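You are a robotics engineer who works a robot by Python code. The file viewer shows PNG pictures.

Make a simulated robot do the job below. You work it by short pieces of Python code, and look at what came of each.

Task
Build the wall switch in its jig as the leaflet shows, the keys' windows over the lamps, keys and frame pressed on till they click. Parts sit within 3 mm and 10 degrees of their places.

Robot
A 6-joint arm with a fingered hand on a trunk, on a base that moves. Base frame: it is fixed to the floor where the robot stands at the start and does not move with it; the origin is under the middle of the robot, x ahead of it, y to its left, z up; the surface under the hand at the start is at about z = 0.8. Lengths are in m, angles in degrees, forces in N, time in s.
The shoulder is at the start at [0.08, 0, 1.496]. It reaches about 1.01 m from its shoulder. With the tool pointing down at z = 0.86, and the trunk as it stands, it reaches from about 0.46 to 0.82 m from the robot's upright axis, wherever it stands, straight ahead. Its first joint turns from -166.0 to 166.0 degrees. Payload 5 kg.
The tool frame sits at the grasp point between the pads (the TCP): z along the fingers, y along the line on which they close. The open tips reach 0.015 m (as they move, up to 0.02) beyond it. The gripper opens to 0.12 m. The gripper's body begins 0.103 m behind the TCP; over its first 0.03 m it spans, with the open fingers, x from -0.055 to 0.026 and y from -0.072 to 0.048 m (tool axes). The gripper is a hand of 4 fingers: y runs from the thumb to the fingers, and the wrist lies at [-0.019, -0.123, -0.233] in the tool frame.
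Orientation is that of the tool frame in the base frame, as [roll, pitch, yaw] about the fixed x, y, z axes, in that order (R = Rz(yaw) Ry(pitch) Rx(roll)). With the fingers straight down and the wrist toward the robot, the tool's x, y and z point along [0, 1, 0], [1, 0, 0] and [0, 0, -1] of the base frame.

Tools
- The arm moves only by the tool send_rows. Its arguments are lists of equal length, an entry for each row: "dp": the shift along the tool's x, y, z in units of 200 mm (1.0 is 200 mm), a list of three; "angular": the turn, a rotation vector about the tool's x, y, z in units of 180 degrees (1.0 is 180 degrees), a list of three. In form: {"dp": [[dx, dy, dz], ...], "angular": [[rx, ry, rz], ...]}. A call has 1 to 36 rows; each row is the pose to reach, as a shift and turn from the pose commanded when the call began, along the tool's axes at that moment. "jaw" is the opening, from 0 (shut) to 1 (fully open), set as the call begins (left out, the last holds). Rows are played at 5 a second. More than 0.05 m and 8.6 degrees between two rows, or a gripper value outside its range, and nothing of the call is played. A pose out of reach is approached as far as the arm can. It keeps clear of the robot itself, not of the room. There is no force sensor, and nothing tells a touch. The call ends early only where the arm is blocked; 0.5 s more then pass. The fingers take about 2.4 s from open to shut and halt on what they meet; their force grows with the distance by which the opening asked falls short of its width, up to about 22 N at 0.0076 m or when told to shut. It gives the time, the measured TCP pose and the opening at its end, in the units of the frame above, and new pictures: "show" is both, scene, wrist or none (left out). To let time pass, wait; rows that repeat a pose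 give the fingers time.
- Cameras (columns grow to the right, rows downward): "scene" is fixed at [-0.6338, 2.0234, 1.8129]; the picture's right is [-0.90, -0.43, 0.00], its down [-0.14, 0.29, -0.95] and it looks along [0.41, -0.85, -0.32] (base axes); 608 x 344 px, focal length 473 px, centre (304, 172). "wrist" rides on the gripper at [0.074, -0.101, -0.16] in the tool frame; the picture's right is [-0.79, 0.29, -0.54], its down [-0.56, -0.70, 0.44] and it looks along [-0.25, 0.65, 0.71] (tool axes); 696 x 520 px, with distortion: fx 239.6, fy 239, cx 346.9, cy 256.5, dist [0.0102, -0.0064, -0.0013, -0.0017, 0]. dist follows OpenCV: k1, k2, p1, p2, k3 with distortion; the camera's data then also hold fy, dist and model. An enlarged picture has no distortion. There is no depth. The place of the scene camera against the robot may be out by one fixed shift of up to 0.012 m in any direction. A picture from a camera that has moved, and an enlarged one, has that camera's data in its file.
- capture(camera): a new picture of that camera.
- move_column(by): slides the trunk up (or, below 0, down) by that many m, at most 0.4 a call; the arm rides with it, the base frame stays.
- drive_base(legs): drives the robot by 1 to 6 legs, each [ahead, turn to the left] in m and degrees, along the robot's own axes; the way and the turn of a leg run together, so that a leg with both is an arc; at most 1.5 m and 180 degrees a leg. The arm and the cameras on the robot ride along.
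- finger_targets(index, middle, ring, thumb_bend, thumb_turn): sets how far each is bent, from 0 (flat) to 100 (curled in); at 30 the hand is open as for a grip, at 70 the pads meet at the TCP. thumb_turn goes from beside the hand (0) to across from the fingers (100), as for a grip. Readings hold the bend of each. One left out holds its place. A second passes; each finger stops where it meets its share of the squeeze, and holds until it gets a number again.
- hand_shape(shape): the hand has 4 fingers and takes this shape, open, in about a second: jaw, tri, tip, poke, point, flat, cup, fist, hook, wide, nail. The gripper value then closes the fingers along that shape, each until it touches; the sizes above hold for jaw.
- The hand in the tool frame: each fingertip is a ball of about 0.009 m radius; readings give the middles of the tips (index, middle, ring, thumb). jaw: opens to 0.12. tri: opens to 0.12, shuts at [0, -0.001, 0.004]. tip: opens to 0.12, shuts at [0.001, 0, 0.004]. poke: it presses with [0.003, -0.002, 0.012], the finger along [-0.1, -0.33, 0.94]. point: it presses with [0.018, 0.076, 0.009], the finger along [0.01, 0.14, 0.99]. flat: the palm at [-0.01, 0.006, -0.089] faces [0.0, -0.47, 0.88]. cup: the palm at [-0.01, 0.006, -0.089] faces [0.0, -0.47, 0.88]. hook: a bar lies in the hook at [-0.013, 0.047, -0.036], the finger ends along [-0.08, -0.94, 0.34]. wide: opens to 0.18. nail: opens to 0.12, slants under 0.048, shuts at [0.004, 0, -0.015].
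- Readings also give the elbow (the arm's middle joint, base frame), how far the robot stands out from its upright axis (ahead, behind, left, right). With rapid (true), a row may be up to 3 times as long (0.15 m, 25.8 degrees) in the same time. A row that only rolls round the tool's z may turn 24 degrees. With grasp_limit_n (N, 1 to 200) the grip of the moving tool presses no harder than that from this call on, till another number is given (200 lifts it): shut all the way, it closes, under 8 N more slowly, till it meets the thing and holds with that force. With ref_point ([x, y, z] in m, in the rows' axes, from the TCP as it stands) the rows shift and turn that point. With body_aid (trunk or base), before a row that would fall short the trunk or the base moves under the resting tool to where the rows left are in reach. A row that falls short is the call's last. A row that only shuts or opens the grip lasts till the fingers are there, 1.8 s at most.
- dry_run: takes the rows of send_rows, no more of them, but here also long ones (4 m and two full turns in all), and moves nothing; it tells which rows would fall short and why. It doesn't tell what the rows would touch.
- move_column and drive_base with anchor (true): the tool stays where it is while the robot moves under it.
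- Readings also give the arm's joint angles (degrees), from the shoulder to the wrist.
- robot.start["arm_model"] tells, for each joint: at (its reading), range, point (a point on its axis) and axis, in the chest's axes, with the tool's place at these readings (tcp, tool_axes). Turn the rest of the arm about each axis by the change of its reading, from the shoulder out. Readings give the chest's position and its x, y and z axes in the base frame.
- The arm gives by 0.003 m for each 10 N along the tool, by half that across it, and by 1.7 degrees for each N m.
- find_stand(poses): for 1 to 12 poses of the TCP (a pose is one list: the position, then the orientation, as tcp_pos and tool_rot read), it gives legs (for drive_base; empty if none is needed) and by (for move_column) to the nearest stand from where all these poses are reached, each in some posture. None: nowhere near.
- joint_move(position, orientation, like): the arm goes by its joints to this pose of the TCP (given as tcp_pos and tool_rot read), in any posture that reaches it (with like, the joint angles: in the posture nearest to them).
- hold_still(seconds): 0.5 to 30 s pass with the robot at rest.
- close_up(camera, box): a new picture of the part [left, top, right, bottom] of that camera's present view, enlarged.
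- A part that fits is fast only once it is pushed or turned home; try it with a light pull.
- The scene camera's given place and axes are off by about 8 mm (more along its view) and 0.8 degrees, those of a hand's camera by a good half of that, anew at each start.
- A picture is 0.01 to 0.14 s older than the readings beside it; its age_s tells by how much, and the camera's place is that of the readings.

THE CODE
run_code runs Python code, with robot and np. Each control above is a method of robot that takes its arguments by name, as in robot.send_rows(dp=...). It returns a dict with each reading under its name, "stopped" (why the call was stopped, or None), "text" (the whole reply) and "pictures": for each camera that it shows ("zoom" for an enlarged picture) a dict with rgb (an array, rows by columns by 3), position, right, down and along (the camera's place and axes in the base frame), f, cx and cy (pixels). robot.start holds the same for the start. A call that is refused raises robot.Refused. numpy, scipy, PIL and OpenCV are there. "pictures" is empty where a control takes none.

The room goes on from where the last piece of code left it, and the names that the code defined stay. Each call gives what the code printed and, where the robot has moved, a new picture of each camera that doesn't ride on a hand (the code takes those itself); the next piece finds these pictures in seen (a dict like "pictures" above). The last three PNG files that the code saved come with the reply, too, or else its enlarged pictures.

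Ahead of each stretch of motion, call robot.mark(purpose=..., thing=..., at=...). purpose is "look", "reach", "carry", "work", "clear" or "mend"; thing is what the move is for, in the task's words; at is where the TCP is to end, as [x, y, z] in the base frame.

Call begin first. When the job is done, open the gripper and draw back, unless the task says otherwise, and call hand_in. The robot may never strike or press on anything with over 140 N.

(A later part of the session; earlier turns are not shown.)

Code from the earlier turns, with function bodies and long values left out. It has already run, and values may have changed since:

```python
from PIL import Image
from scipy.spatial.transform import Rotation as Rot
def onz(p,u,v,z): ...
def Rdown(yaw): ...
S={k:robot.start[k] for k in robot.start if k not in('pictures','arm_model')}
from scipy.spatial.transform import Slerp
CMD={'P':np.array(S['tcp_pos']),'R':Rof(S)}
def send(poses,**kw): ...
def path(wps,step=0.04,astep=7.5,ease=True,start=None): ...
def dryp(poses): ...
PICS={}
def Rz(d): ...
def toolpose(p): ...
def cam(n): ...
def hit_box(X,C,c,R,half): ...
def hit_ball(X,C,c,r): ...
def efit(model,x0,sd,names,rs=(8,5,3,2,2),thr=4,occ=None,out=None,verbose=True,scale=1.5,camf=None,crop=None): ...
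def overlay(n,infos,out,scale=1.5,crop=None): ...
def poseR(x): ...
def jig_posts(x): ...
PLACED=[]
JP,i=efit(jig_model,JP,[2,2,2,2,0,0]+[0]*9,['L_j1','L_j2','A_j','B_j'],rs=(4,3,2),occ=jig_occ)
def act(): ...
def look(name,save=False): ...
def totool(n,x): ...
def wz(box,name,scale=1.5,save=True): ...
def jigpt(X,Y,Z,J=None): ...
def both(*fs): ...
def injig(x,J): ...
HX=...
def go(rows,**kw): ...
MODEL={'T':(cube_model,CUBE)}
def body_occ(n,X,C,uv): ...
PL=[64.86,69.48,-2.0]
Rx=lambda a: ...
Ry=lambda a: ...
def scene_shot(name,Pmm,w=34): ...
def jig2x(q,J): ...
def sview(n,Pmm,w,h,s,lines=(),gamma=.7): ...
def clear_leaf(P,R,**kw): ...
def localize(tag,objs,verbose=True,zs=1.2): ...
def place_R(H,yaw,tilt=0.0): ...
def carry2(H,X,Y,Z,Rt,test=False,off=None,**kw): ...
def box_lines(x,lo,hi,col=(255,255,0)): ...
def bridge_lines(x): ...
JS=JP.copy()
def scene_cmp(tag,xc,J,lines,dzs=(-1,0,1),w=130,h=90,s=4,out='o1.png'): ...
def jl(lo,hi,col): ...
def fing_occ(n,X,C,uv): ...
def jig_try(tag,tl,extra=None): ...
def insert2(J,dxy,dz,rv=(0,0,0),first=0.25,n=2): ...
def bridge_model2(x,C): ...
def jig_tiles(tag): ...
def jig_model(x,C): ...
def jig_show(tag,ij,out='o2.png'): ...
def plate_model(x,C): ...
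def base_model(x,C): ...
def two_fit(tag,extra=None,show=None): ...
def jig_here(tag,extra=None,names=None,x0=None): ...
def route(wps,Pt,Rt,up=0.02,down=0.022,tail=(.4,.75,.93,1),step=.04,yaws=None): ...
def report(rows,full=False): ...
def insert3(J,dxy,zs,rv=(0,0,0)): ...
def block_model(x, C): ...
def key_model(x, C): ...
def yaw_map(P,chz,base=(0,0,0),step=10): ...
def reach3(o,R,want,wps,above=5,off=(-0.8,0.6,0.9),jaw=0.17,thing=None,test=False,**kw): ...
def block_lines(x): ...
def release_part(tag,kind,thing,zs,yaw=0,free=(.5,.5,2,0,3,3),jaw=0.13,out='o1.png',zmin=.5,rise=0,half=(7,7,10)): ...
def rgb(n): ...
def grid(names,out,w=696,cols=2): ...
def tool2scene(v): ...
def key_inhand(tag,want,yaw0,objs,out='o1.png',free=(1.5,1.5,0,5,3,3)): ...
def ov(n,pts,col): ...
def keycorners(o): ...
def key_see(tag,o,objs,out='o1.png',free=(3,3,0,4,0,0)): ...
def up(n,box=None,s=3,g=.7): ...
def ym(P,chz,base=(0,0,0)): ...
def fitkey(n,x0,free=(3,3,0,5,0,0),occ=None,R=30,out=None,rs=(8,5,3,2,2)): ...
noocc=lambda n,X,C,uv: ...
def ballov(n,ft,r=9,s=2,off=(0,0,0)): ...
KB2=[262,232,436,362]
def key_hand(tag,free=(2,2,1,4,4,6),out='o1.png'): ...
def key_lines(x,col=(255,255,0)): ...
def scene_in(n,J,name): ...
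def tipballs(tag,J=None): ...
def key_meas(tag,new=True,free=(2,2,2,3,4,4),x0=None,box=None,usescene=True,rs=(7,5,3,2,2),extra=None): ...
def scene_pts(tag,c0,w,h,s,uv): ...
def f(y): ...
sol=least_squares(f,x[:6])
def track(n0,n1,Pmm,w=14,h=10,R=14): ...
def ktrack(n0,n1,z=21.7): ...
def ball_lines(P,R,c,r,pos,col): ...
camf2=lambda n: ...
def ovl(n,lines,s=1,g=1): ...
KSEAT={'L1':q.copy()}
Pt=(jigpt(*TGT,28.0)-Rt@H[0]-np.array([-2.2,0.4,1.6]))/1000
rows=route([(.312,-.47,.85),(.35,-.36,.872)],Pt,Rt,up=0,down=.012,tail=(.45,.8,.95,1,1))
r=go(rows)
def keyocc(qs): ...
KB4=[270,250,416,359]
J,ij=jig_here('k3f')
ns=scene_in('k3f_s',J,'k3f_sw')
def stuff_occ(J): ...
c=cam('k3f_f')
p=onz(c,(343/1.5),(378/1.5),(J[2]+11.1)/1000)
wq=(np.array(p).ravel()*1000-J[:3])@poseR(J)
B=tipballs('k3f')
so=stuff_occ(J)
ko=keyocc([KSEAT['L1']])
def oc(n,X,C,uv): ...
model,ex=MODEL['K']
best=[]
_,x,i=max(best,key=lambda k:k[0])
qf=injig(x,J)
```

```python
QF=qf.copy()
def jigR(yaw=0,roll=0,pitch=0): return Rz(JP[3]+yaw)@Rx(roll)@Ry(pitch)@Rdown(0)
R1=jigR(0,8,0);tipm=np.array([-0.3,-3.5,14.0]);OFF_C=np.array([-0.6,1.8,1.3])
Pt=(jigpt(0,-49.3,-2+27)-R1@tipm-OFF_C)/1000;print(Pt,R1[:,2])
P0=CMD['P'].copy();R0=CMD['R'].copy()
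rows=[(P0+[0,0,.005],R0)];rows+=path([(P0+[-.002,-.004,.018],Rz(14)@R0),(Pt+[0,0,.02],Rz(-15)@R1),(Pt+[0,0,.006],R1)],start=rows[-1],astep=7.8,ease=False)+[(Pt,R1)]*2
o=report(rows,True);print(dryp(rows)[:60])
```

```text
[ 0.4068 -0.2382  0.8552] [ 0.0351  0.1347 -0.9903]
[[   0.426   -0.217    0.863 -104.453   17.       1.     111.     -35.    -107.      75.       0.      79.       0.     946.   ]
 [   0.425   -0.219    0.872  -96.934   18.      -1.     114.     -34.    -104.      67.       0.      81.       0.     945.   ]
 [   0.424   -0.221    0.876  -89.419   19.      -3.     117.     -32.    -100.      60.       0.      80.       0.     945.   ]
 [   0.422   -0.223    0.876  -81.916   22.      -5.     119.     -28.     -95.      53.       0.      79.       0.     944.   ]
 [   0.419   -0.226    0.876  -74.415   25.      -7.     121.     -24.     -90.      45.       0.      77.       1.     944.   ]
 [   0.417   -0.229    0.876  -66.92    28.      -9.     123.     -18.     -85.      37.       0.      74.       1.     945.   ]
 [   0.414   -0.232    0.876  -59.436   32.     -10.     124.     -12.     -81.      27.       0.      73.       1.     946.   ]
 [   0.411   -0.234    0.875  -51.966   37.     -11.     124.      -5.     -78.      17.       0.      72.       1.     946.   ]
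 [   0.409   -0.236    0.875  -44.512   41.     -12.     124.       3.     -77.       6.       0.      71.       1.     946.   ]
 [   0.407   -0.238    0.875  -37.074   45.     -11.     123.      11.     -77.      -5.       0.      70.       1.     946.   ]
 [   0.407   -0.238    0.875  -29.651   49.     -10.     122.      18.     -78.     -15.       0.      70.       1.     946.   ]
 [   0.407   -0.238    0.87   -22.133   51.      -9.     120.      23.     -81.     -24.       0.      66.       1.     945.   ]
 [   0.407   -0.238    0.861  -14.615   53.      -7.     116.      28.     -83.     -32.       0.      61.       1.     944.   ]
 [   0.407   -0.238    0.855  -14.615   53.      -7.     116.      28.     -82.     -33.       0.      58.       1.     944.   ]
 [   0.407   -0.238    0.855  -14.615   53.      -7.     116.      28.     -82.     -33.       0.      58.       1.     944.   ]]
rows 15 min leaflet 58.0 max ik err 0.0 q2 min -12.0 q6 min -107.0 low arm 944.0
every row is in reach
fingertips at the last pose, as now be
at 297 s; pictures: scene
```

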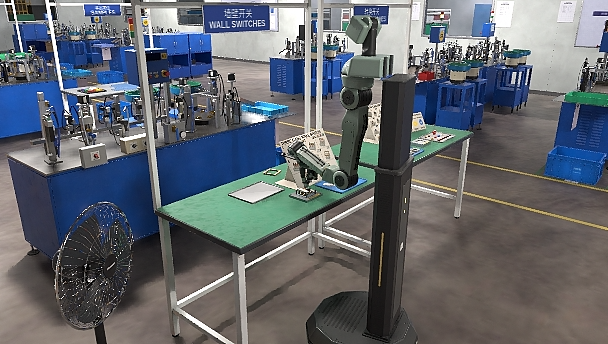

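```python
robot.mark(purpose='mend',thing='key',at=(Pt-[0,0,.026]).tolist())
r=go(rows,jaw=.69);print(r['stopped'],r['finger_gap'],r['fingertips'])
TGT=np.array([0,-45.]);q,J,x=key_meas('k3g',box=[255,235,429,365],x0=np.r_[jig2x(QF,JP)[:6]],free=(2,2,1,3,3,2),rs=(10,7,4,3,2,2),extra=both(keyocc([KSEAT['L1']]),stuff_occ(JP)))
P,R=toolpose(PICS['k3g']);ft=np.array(S['fingertips'])*1000
print('tips in jig',[((P*1000+R@(ft[k]+[-.3,-2.5,-1])-J[:3])@poseR(J)).round(1) for k in(0,3)],((P*1000+R@tipm-J[:3])@poseR(J)).round(1))
```

```text
None 0.0812 [[0.0006, 0.0508, 0.0047], [-0.0118, -0.0051, -0.0547], [-0.0332, -0.0079, -0.0649], [0.0001, -0.0521, 0.0026]]
actual [ 0.4077 -0.2365  0.8572] yaw -14.63 tilt [2.07 7.26] | off cmd mm [0.94 1.69 2.03] [-0.46 -0.06 -0.02] gap 0.0812
base in plate [0.31 0.24 0.08] 40 0.98
key inl 0.81 n 120, jig inl 0.90 n 296 in hand [-1.57 -3.75 39.62] [ 0.4 -0. ] [0.0006, 0.0508, 0.0047] [0.0001, -0.0521, 0.0026] 
KEY IN JIG [  0.17 -45.61  -1.08  -4.17   7.17   0.22] up(deg) [-0.3 -7.1] sd [0.06 0.1  0.1  0.14 0.46 0.17] tool seen-cmd [0.03 3.36 0.82]
tips in jig [array([ 52. , -48.6,  35. ]), array([-50.9, -49.2,  36.5])] [  0.3 -47.7  24.5]
at 300 s; pictures: scene, o1.png, o2.png
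```

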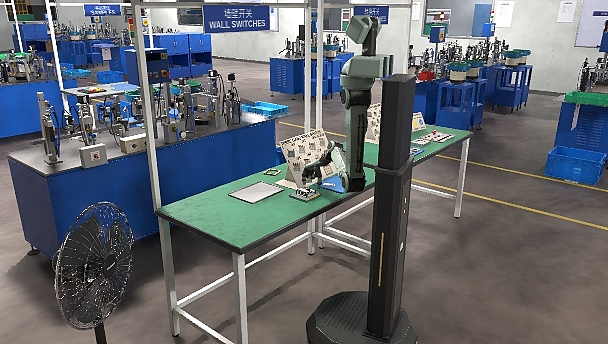

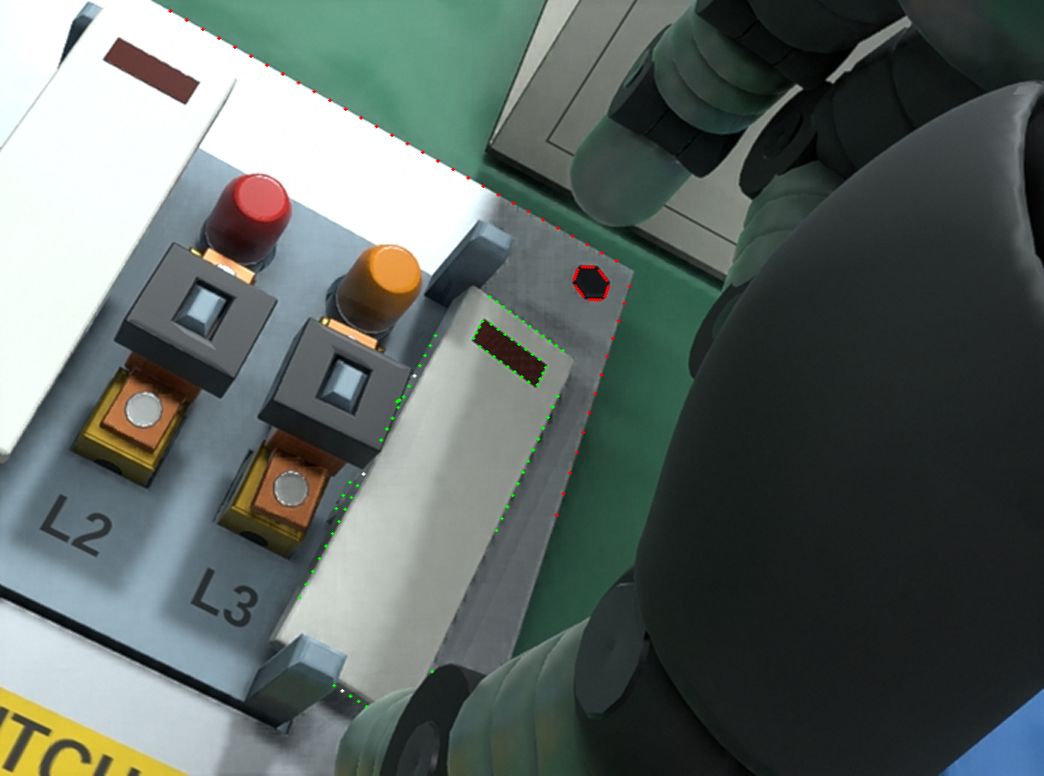

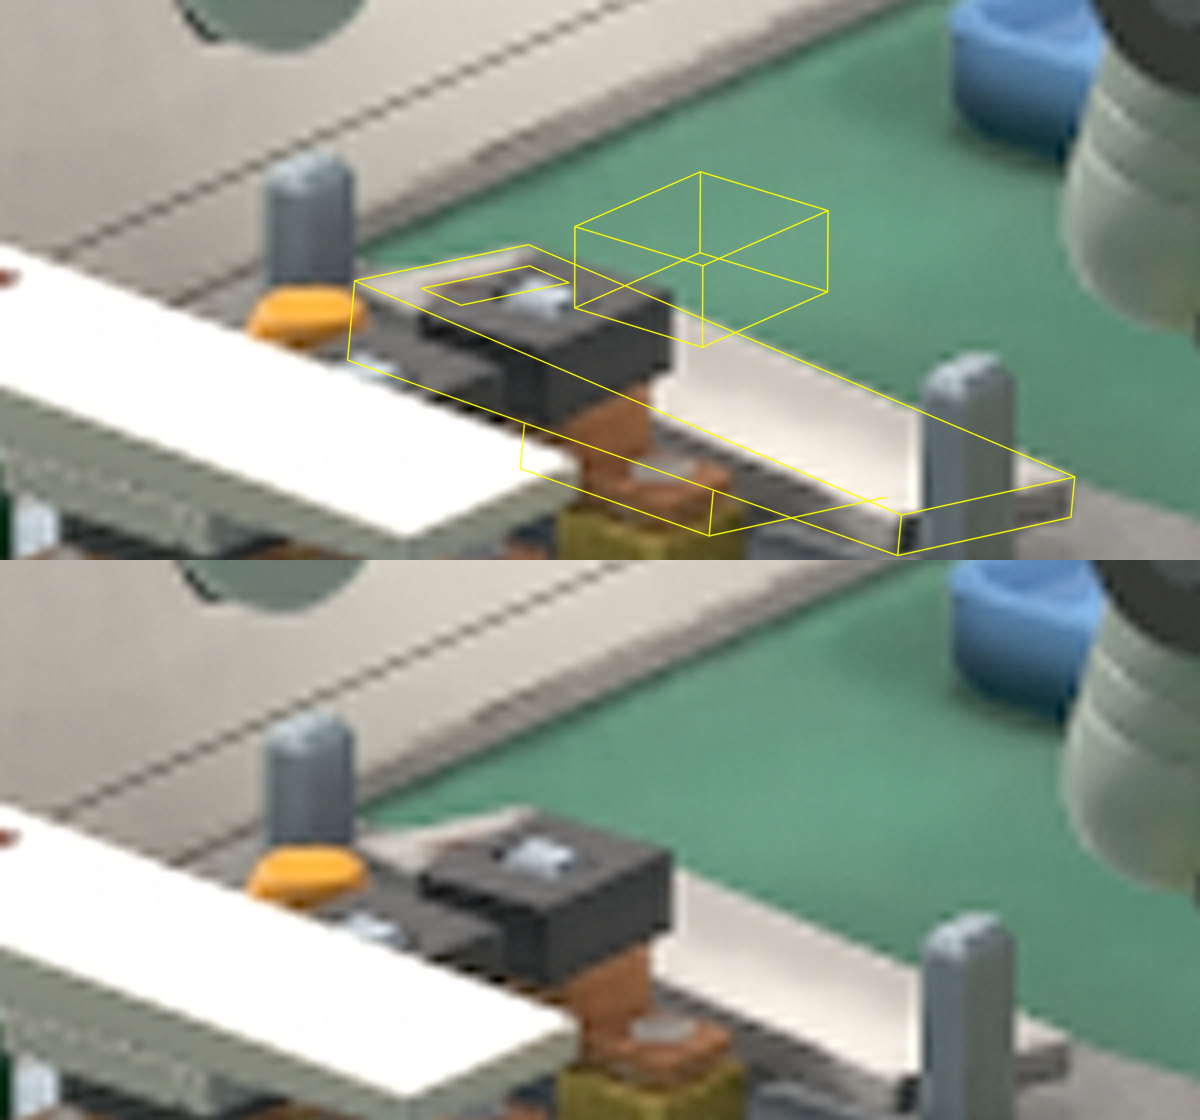

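```python
Rj=poseR(JP);P0=CMD['P'].copy();R0=CMD['R'].copy();dl=Rj@np.array([.7,-1.6,0])/1000
r=send([(P0+dl-[0,0,z],R0) for z in(.005,.014,.022,.0253,.0253)]);print('down',((r['tcp_pos']-CMD['P'])*1000).round(1),r['fingertips'][0],r['fingertips'][3])
r=send([(CMD['P'],R0)],jaw=0,grasp_limit_n=3.5);print('pinched',r['finger_gap'],((r['tcp_pos']-CMD['P'])*1000).round(1),r['fingertips'][0],r['fingertips'][3])
q,J,x=key_meas('k3h',box=[255,235,429,365],x0=jig2x(q,JP)[:6],free=(2,2,1,3,3,3),rs=(10,7,4,3,2,2),extra=both(keyocc([KSEAT['L1']]),stuff_occ(JP)));print(S['finger_gap'])
```

```text
down [-0.9  0.9 -0.5] [0.0006, 0.0508, 0.0047] [0.0001, -0.0521, 0.0026]
pinched 0.0627 [-0.6  1.3 -0.1] [0.0002, 0.0393, 0.0044] [0.0005, -0.043, 0.0032]
actual [ 0.407  -0.2379  0.8309] yaw -14.71 tilt [2.1  7.34] | off cmd mm [-0.08  2.04  1.05] [-0.38 -0.08 -0.09] gap 0.0627
base in plate [0.19 0.03 0.07] 14 1.0
key inl 0.85 n 84, jig inl 0.84 n 185 in hand [ 4.84 -3.08 15.17] [ 0.4 -0.4] [0.0002, 0.0393, 0.0044] [0.0005, -0.043, 0.0032] 
KEY IN JIG [  1.04 -44.67  -0.88  -3.77   7.19  -0.19] up(deg) [-0.7 -7.1] sd [0.1  0.09 0.1  0.21 0.43 0.35] tool seen-cmd [-0.49  2.88  1.22]
0.0627
at 302 s; pictures: scene, o1.png, o2.png
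```

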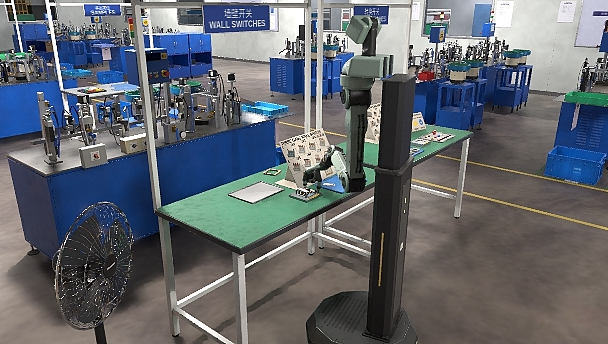

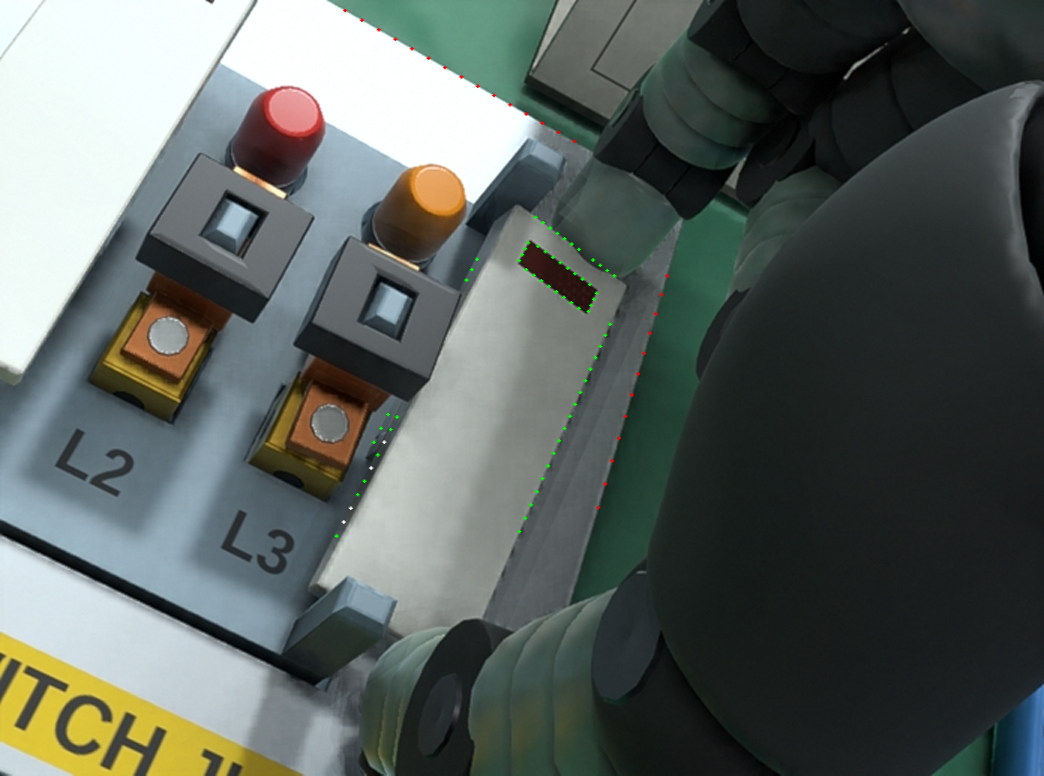

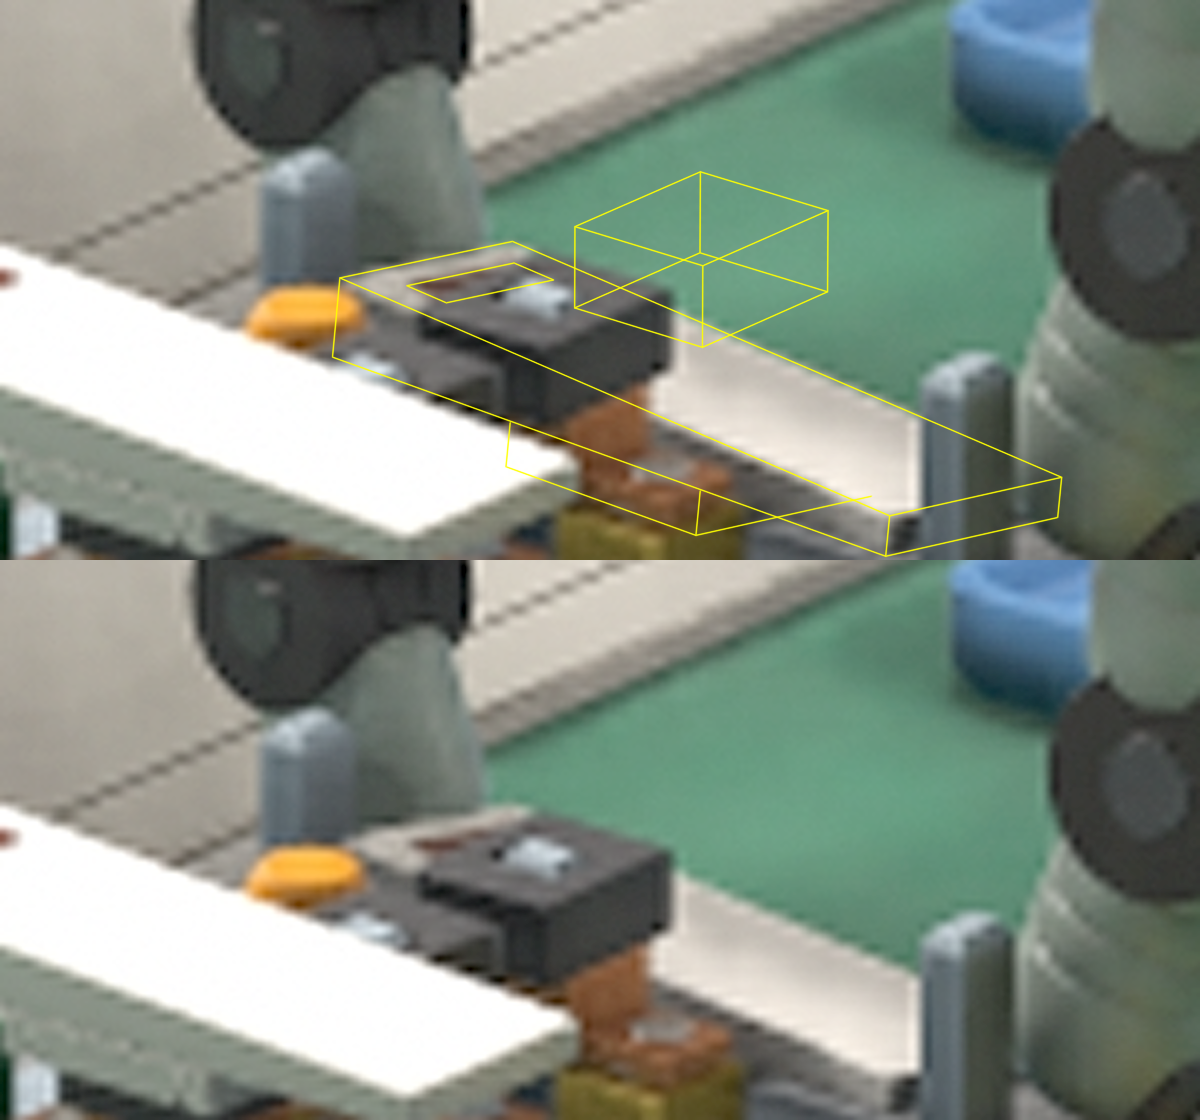

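```python
P0=CMD['P'].copy();R0=CMD['R'].copy();piv=np.array([-0.3,-3.5,6.0])/1000;c_=P0+R0@piv;rows=[]
for f in(.25,.6,.9,1,1):
    R=jigR(3.6*f,8-7.5*f*f,0);rows.append((c_+Rj@np.array([-.7*f,-8.8*f,-.6*f])/1000-R@piv,R))
r=send(rows);print(r['finger_gap'],((r['tcp_pos']-CMD['P'])*1000).round(1))
r=send([(CMD['P'],CMD['R'])],jaw=.64);print(r['finger_gap'])
TGT=np.array([0,-54.]);q,J,x=key_meas('k3i',box=[255,235,429,365],x0=jig2x(np.array([.3,-54.3,-2,0,0,0]),JP)[:6],free=(2,2,.5,3,3,3),rs=(12,8,5,3,2,2),extra=both(keyocc([KSEAT['L1']]),stuff_occ(JP)));print(S['finger_gap'])
P,R=toolpose(PICS['k3i']);ft=np.array(S['fingertips'])*1000
print('tips in jig',[((P*1000+R@(ft[k]+[-.3,-2.5,-1])-J[:3])@poseR(J)).round(1) for k in(0,3)],((P*1000+R@tipm-J[:3])@poseR(J)).round(1))
```

```text
0.0586 [-0.7  1.   3. ]
0.0793
actual [ 0.4041 -0.246   0.8303] yaw -11.22 tilt [0.14 0.38] | off cmd mm [-0.34  1.35  1.02] [-0.11 -0.04 -0.21] gap 0.0793
base in plate [ 0.2  -0.01  0.08] 14 1.0
key inl 0.73 n 135, jig inl 0.81 n 150 in hand [ 4.78 -2.72 15.82] [0.7 2. ] [0.0002, 0.0473, 0.0051] [0.0001, -0.049, 0.004] 
KEY IN JIG [ -0.11 -54.64  -2.67   0.72  -0.42   2.  ] up(deg) [2.  0.4] sd [0.07 0.1  0.13 0.16 0.49 0.14] tool seen-cmd [-0.91  2.89  1.39]
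0.0793
tips in jig [array([ 47.6, -56.8,   9. ]), array([-48.5, -62.6,  10.1])] [ -0.6 -59.8  -0.9]
at 304 s; pictures: scene, o1.png, o2.png
```

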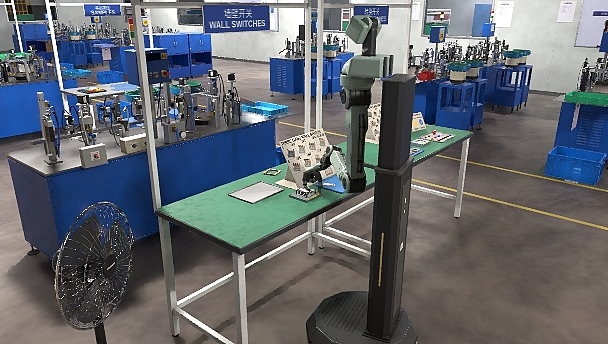

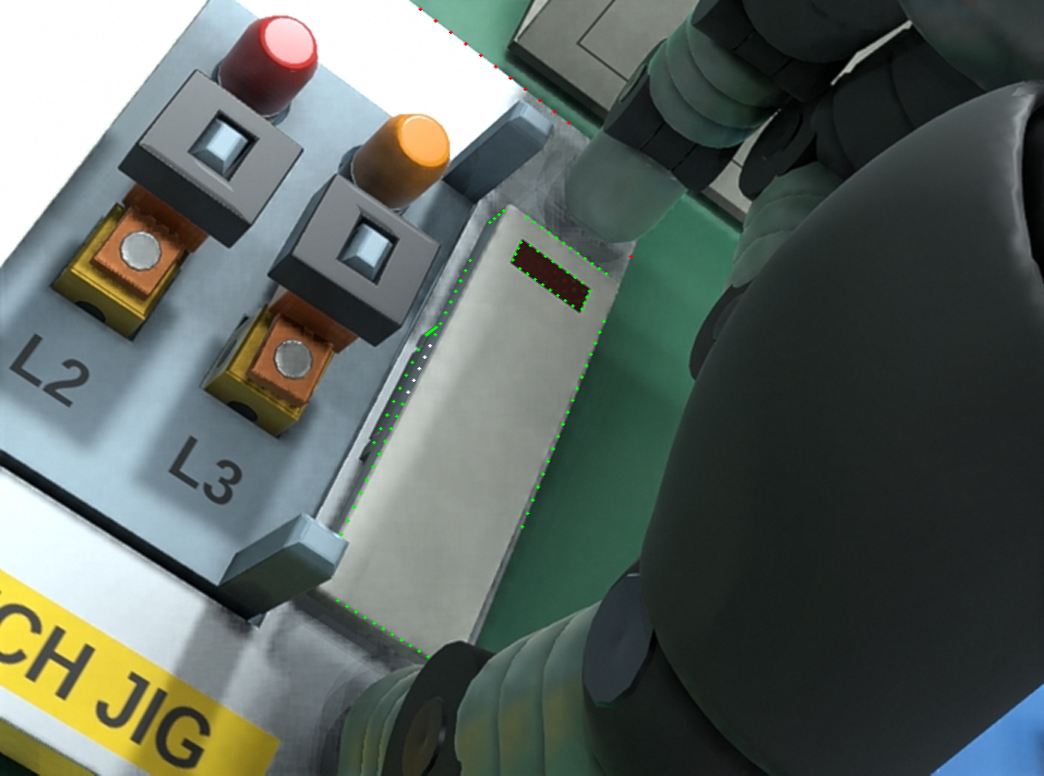

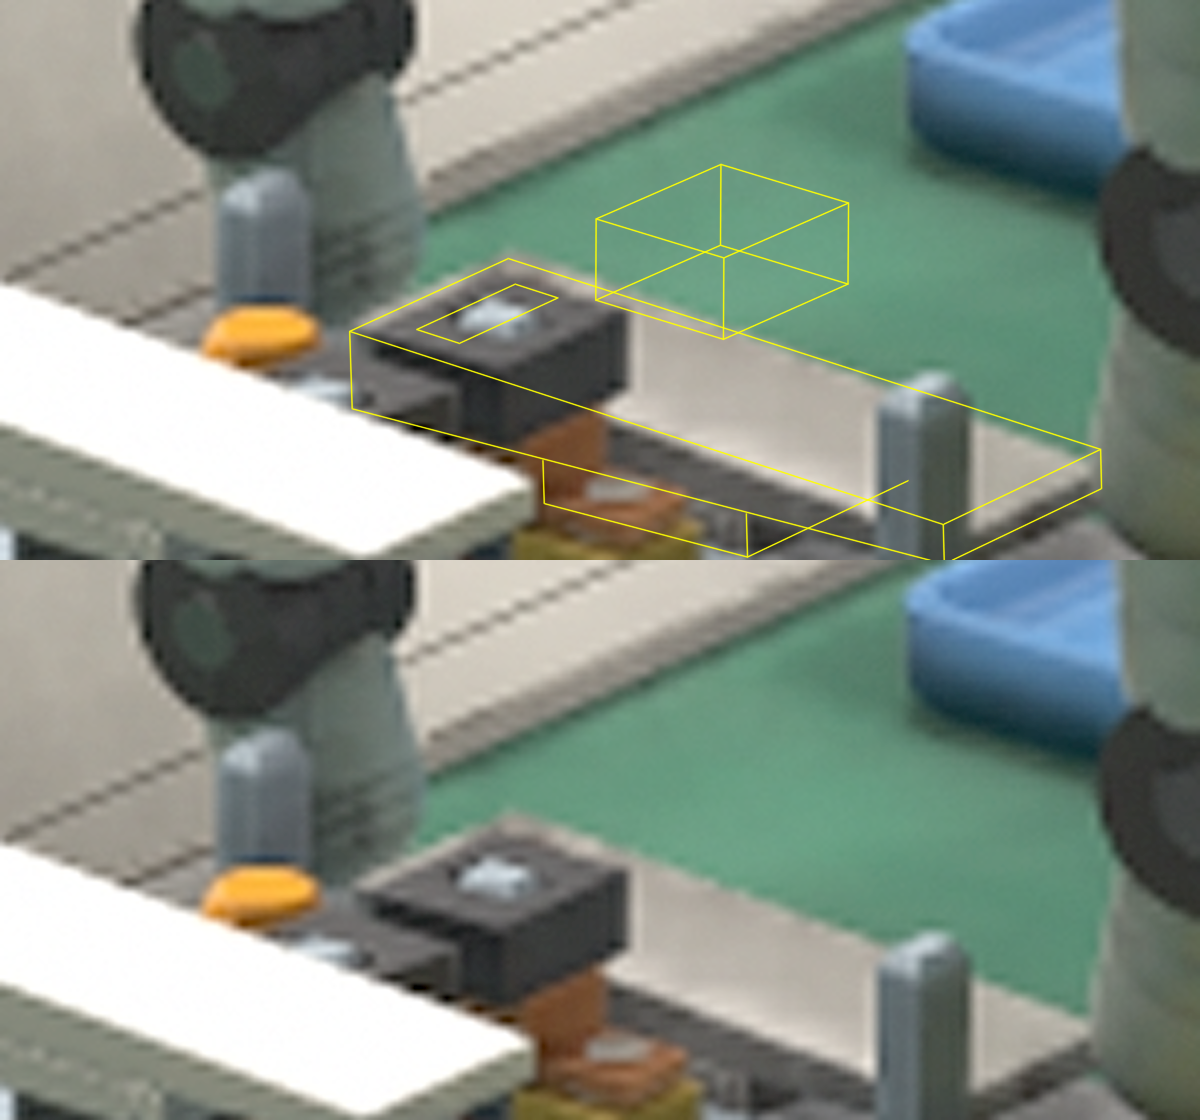

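```python
P0=CMD['P'].copy();R0=CMD['R'].copy();piv=tipm/1000;R1=jigR(0.6,0,0)@Rx(-.5)
P1=P0+R0@piv+Rj@np.array([.6,5.2,-1.1])/1000-R1@piv
robot.mark(purpose='reach',thing='key',at=P1.tolist())
r=send([((P0+P1)/2+[0,0,.0008],jigR(2,0,0)),(P1,R1),(P1,R1)]);print('down',((r['tcp_pos']-CMD['P'])*1000).round(1),r['fingertips'][0],r['fingertips'][3])
r=send([(CMD['P'],R1)],jaw=0,grasp_limit_n=9);print('pinched',r['finger_gap'],((r['tcp_pos']-CMD['P'])*1000).round(1),r['fingertips'][0],r['fingertips'][3])
q,J,x=key_meas('k3j',box=[255,235,429,365],x0=jig2x(np.array([-.1,-54.6,-2,0.6,0,0]),JP)[:6],free=(2,2,.5,3,3,3),rs=(12,8,5,3,2,2),extra=both(keyocc([KSEAT['L1']]),stuff_occ(JP)));print(S['finger_gap'])
```

```text
down [-1.   1.4  1.8] [0.0002, 0.0473, 0.0051] [0.0001, -0.049, 0.004]
pinched 0.0627 [-0.9  1.2  1.8] [-0.0004, 0.0406, 0.0049] [0.0002, -0.0415, 0.0022]
actual [ 0.4066 -0.2417  0.8311] yaw -13.84 tilt [ 0.47 -0.52] | off cmd mm [0.41 0.77 2.86] [-0.4   0.01  0.17] gap 0.0627
base in plate [0.18 0.08 0.07] 16 0.75
key inl 0.70 n 96, jig inl 0.81 n 161 in hand [ 1.49 -4.21 14.94] [7.4 2.6] [-0.0004, 0.0406, 0.0049] [0.0002, -0.0415, 0.0022] 
KEY IN JIG [ -0.07 -53.33  -2.78  -4.64  -7.97   1.2 ] up(deg) [1.8 7.8] sd [0.14 0.13 0.1  0.23 0.64 0.39] tool seen-cmd [-0.45  2.31  1.57]
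0.0627
at 306 s; pictures: scene, o1.png, o2.png
```

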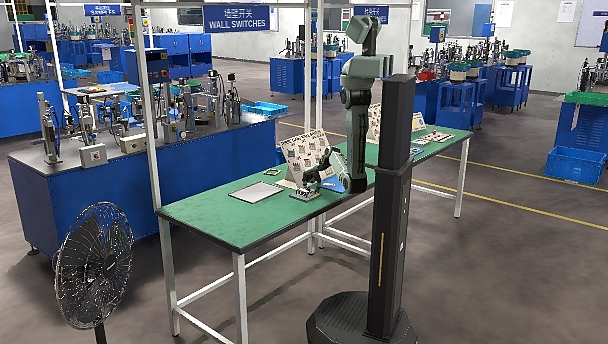

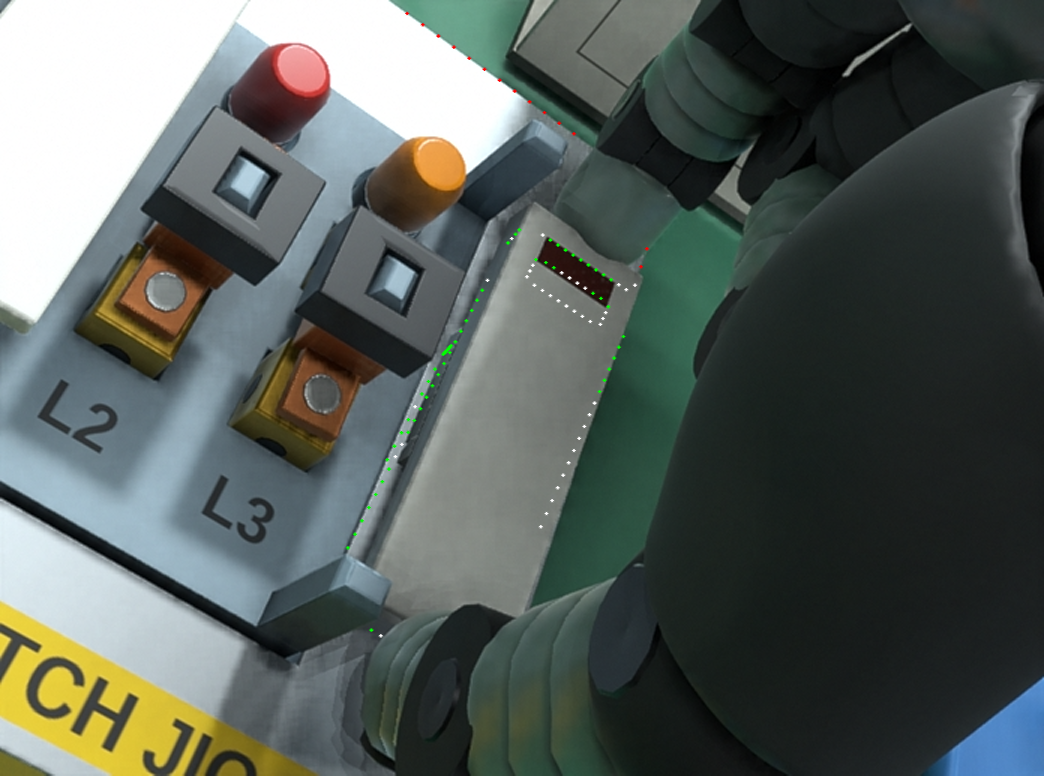

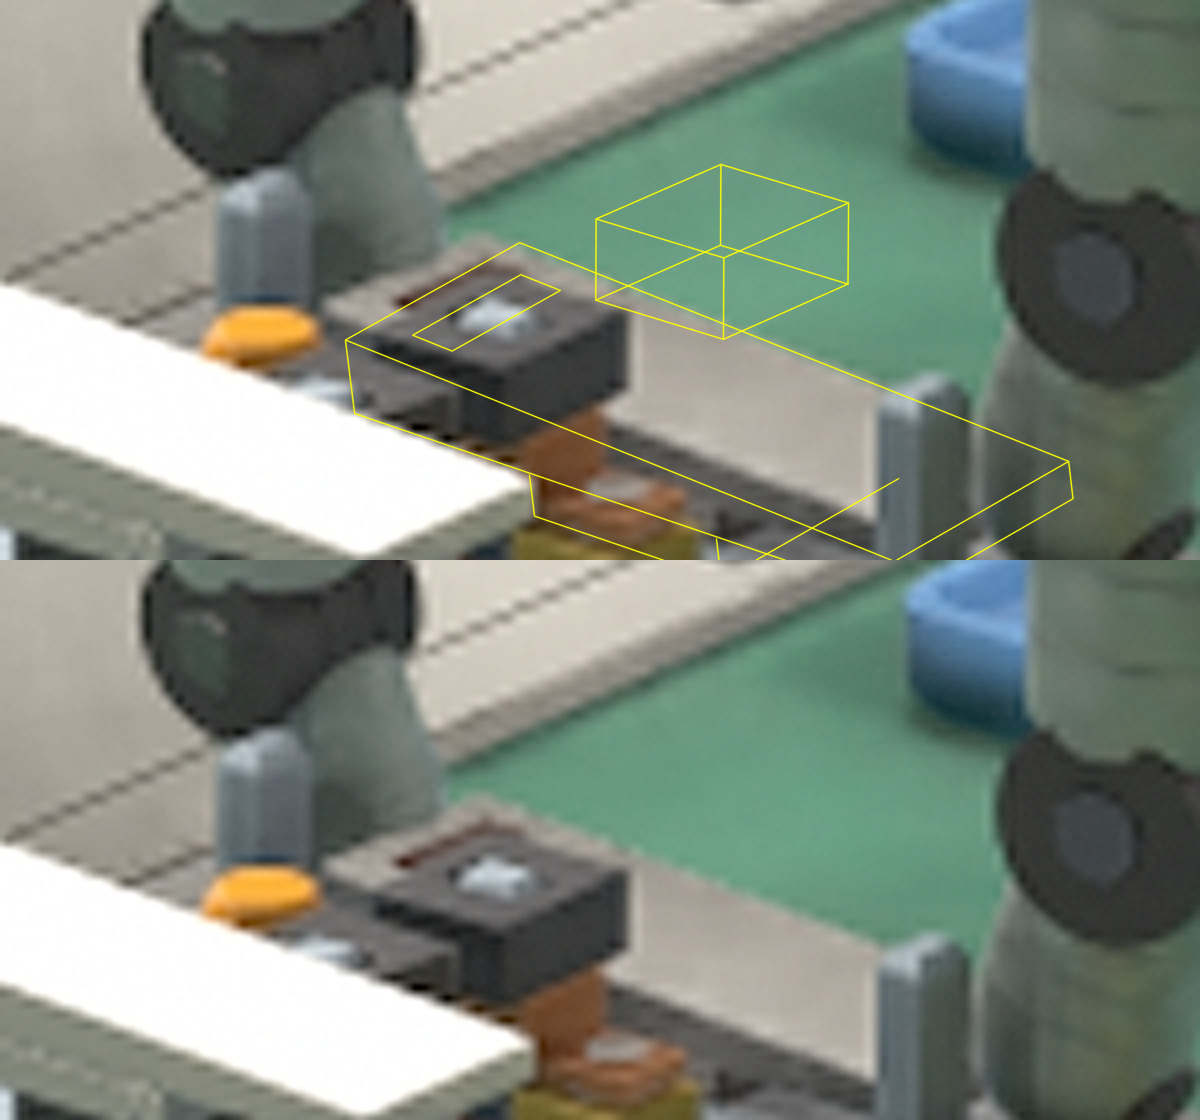

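```python
TGT=np.array([0,-23.92]);robot.mark(purpose='carry',thing='key',at=(jigpt(8,-23.92,42)/1000).tolist())
P0=CMD['P'].copy();R0=CMD['R'].copy();r=send([(P0+[0,0,z],R0) for z in(.003,.008,.013,.013)]);print(r['finger_gap'],r['fingertips'][0],r['fingertips'][3])
look('k3k');wz(KB2,'k3k_f',save=False);scene_shot('k3k_s',jigpt(0,-40,20),w=36);print(S['finger_gap'])
Image.fromarray(up('k3k_f',s=1.5,g=.8)).save('o1.png');Image.fromarray(sview('k3k_s',jigpt(0,-50,20,JS),300,170,4,[])).save('o2.png')
```

```text
0.0519 [0.0012, 0.0351, 0.0047] [-0.0015, -0.0347, 0.0041]
actual [ 0.4053 -0.2411  0.8435] yaw -13.95 tilt [ 0.63 -0.59] | off cmd mm [-0.94  1.35  2.29] [-0.46 -0.14  0.06] gap 0.0519
0.0519
at 308 s; pictures: scene, o1.png, o2.png
```

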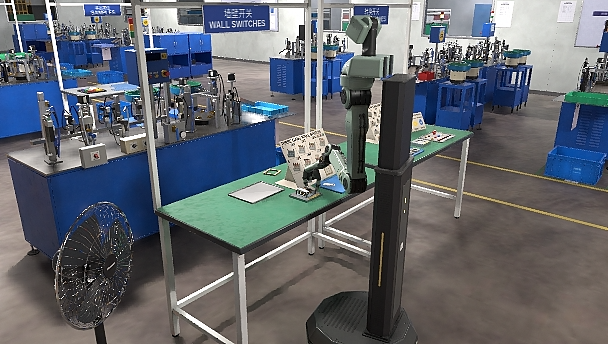

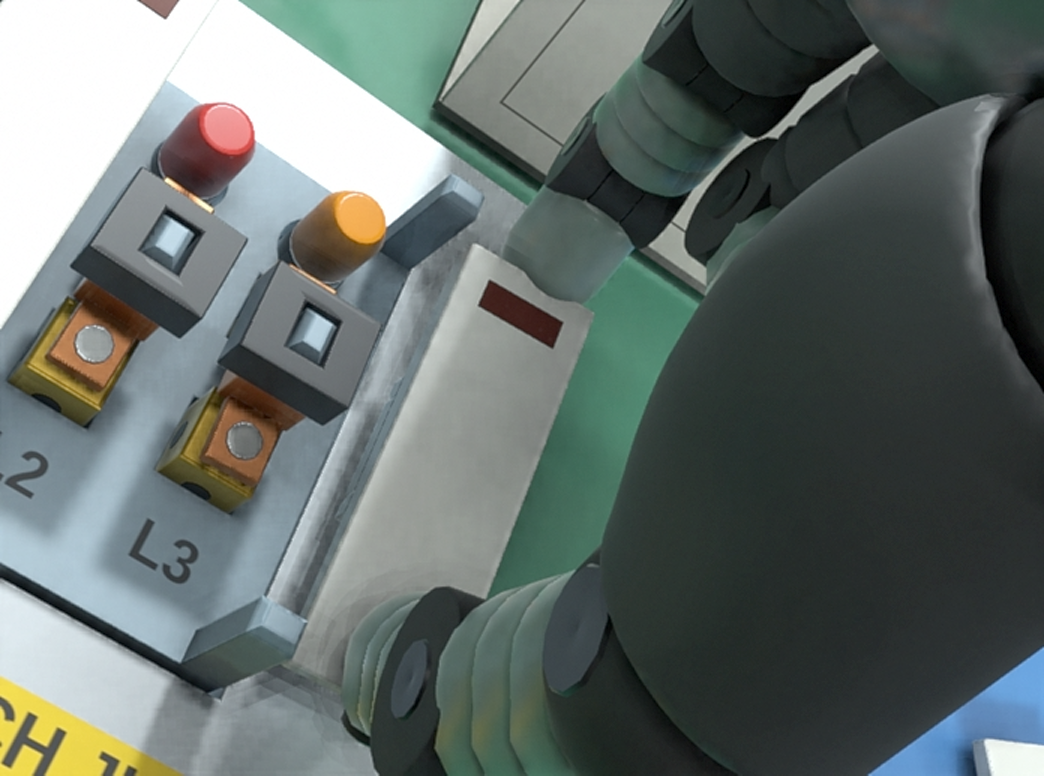

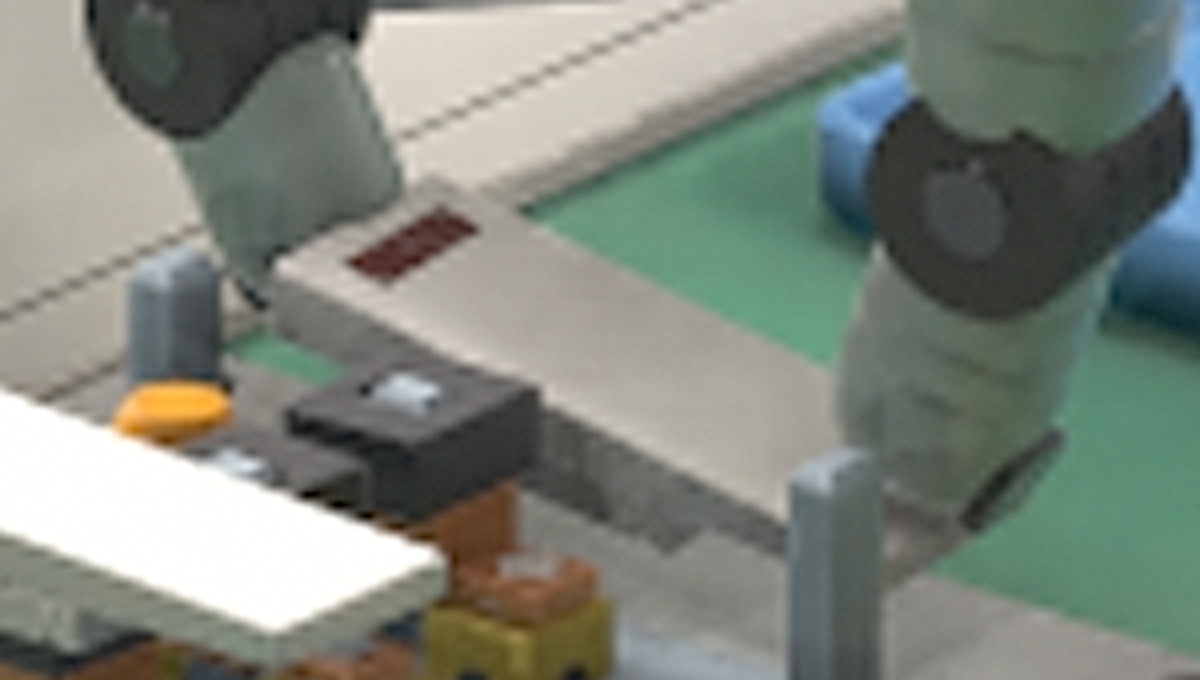

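```python
qq,JJ,xx=key_meas('k2k',new=False,x0=sol.x,rs=(4,3,2,2),free=(1,1,1,2,3,2));H2=totool('k2k_f',xx)
H=(H2[0]+[0,2.3,-.3],H2[1]);TGT=np.array([0,-50.])
q,J,x=key_meas('k3k',new=False,free=(2,2,2,3,4,3),rs=(12,8,5,3,2,2),extra=both(keyocc([KSEAT['L1']]),stuff_occ(JP)))
```

```text
base in plate [ 0.36 -0.04 -0.11] 153 0.93
key inl 0.88 n 182, jig inl 0.91 n 234 in hand [ 0.25 -7.8  17.16] [ 5.1 -7. ] [0.0012, 0.0351, 0.0047] [-0.0015, -0.0347, 0.0041] 
KEY IN JIG [ 1.68 21.43 24.71  0.22 -0.74 -2.49] up(deg) [-2.5  0.7] sd [0.06 0.05 0.06 0.11 0.34 0.11] tool seen-cmd [24.94 72.67 17.47]
base in plate [0.3  0.1  0.42] 44 0.91
key inl 0.79 n 156, jig inl 0.85 n 192 in hand [ 0.25 -5.05 17.06] [ 4.6 -6.8] [0.0012, 0.0351, 0.0047] [-0.0015, -0.0347, 0.0041] 
KEY IN JIG [ -1.3  -54.16   8.     1.68  -5.25  -7.54] up(deg) [-7.7  5. ] sd [0.06 0.09 0.07 0.2  0.34 0.15] tool seen-cmd [-0.79  2.84  1.48]
at 308 s; pictures: o1.png, o2.png
```

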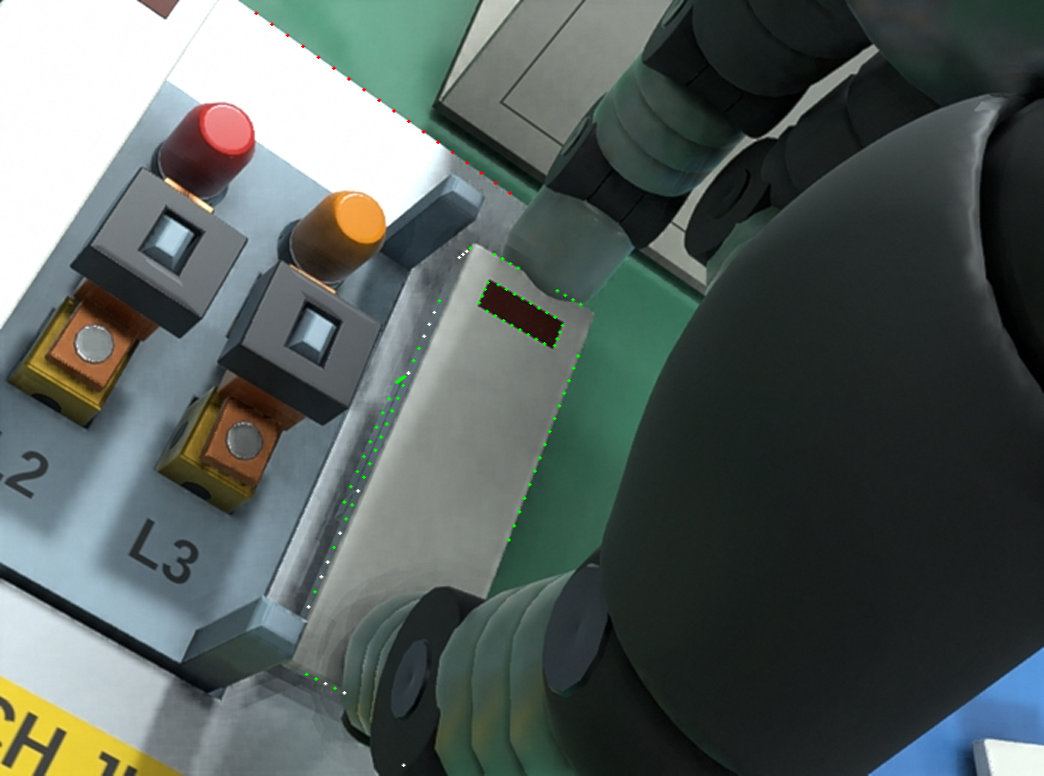

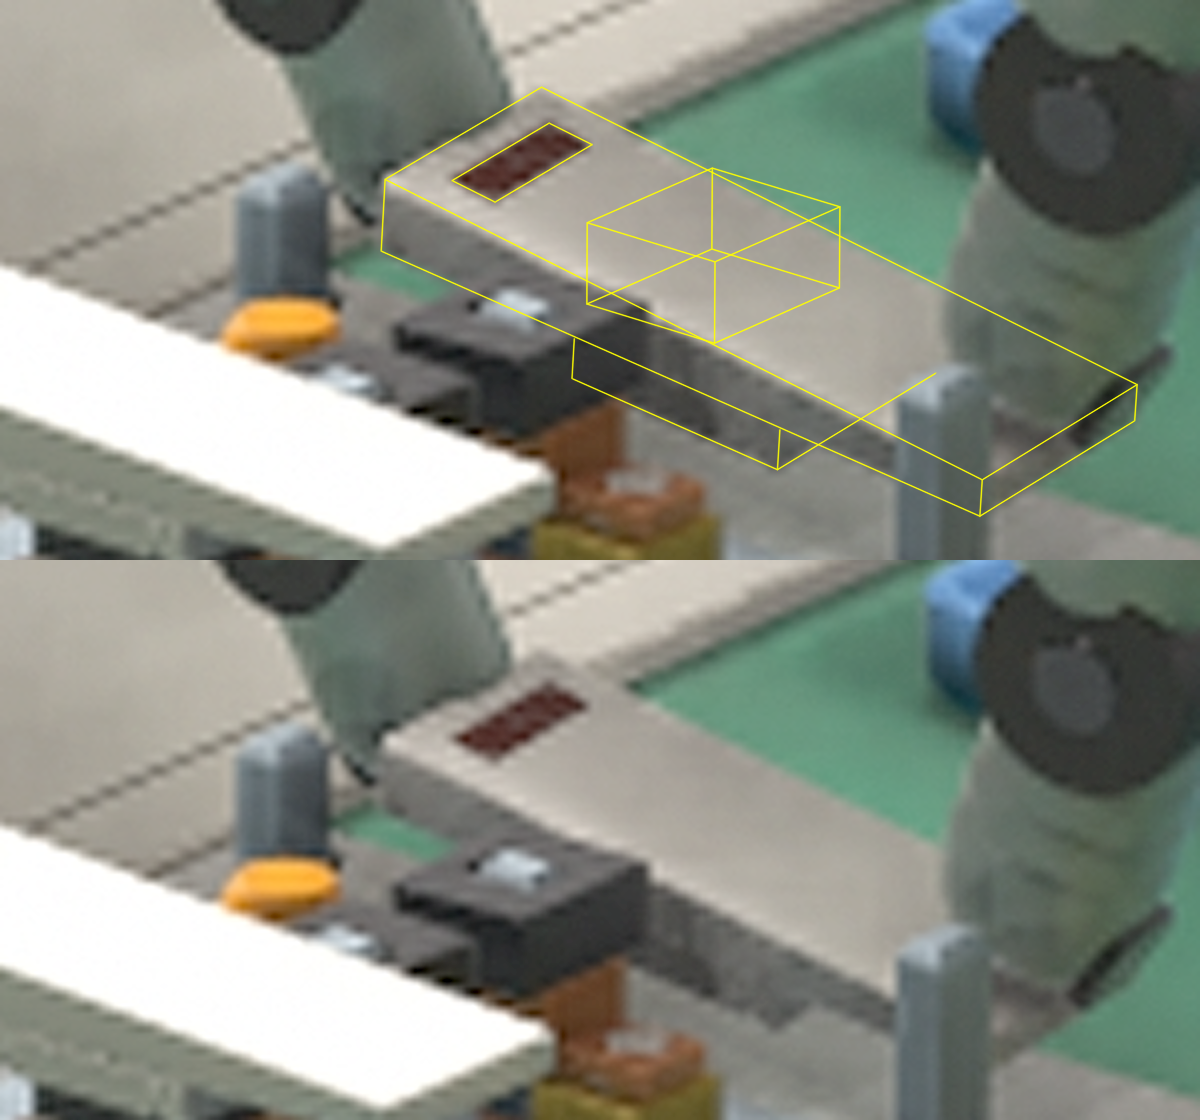

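```python
H=totool('k3k_f',x);TGT=np.array([0,-23.92]);OFF_D=np.array([-0.6,2.6,1.3])
Rt=Rz(JP[3]+.3)@H[1].T;pose=lambda X,Y,Z,R:((jigpt(X,Y,Z)-R@H[0]-OFF_D)/1000,R)
sl=Slerp([0,1],Rot.from_matrix([CMD['R'],Rt]))
rows=[pose(-1,-54.3,17,sl(.3).as_matrix()),pose(-.5,-53.5,28,sl(.8).as_matrix()),pose(0,-46,33,Rt),pose(0,-33,33,Rt),pose(0,-25,31,Rt),pose(0,-23.92,27.8,Rt),pose(0,-23.92,26.8,Rt),pose(0,-23.92,26.8,Rt)]
o=report(rows);robot.mark(purpose='carry',thing='key',at=rows[-1][0].tolist());r=go(rows);print(r['finger_gap'])
EXK=keyocc([KSEAT['L1']])
q,J,x=key_meas('k3l',free=(2,2,2,3,3,3),rs=(8,5,3,2,2),extra=EXK)
```

```text
rows 8 min leaflet 51.0 max ik err 0.0 q2 min -8.0 q6 min -89.0 low arm 944.0
0.0519
actual [ 0.4183 -0.2148  0.8614] yaw -15.44 tilt [-5.49  6.15] | off cmd mm [1.72 0.65 2.15] [-0.18  0.15 -0.15] gap 0.0519
base in plate [ 0.39  0.33 -0.1 ] 74 0.85
key inl 0.92 n 179, jig inl 0.91 n 259 in hand [ 0.58 -4.96 17.15] [ 4.9 -6.9] [0.0012, 0.0351, 0.0047] [0.0001, -0.0354, 0.0052] 
KEY IN JIG [  0.88 -23.49  26.42  -0.47  -0.38  -0.06] up(deg) [-0.1  0.4] sd [0.05 0.06 0.07 0.14 0.32 0.16] tool seen-cmd [0.17 2.51 1.  ]
at 309 s; pictures: scene, o1.png, o2.png
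```

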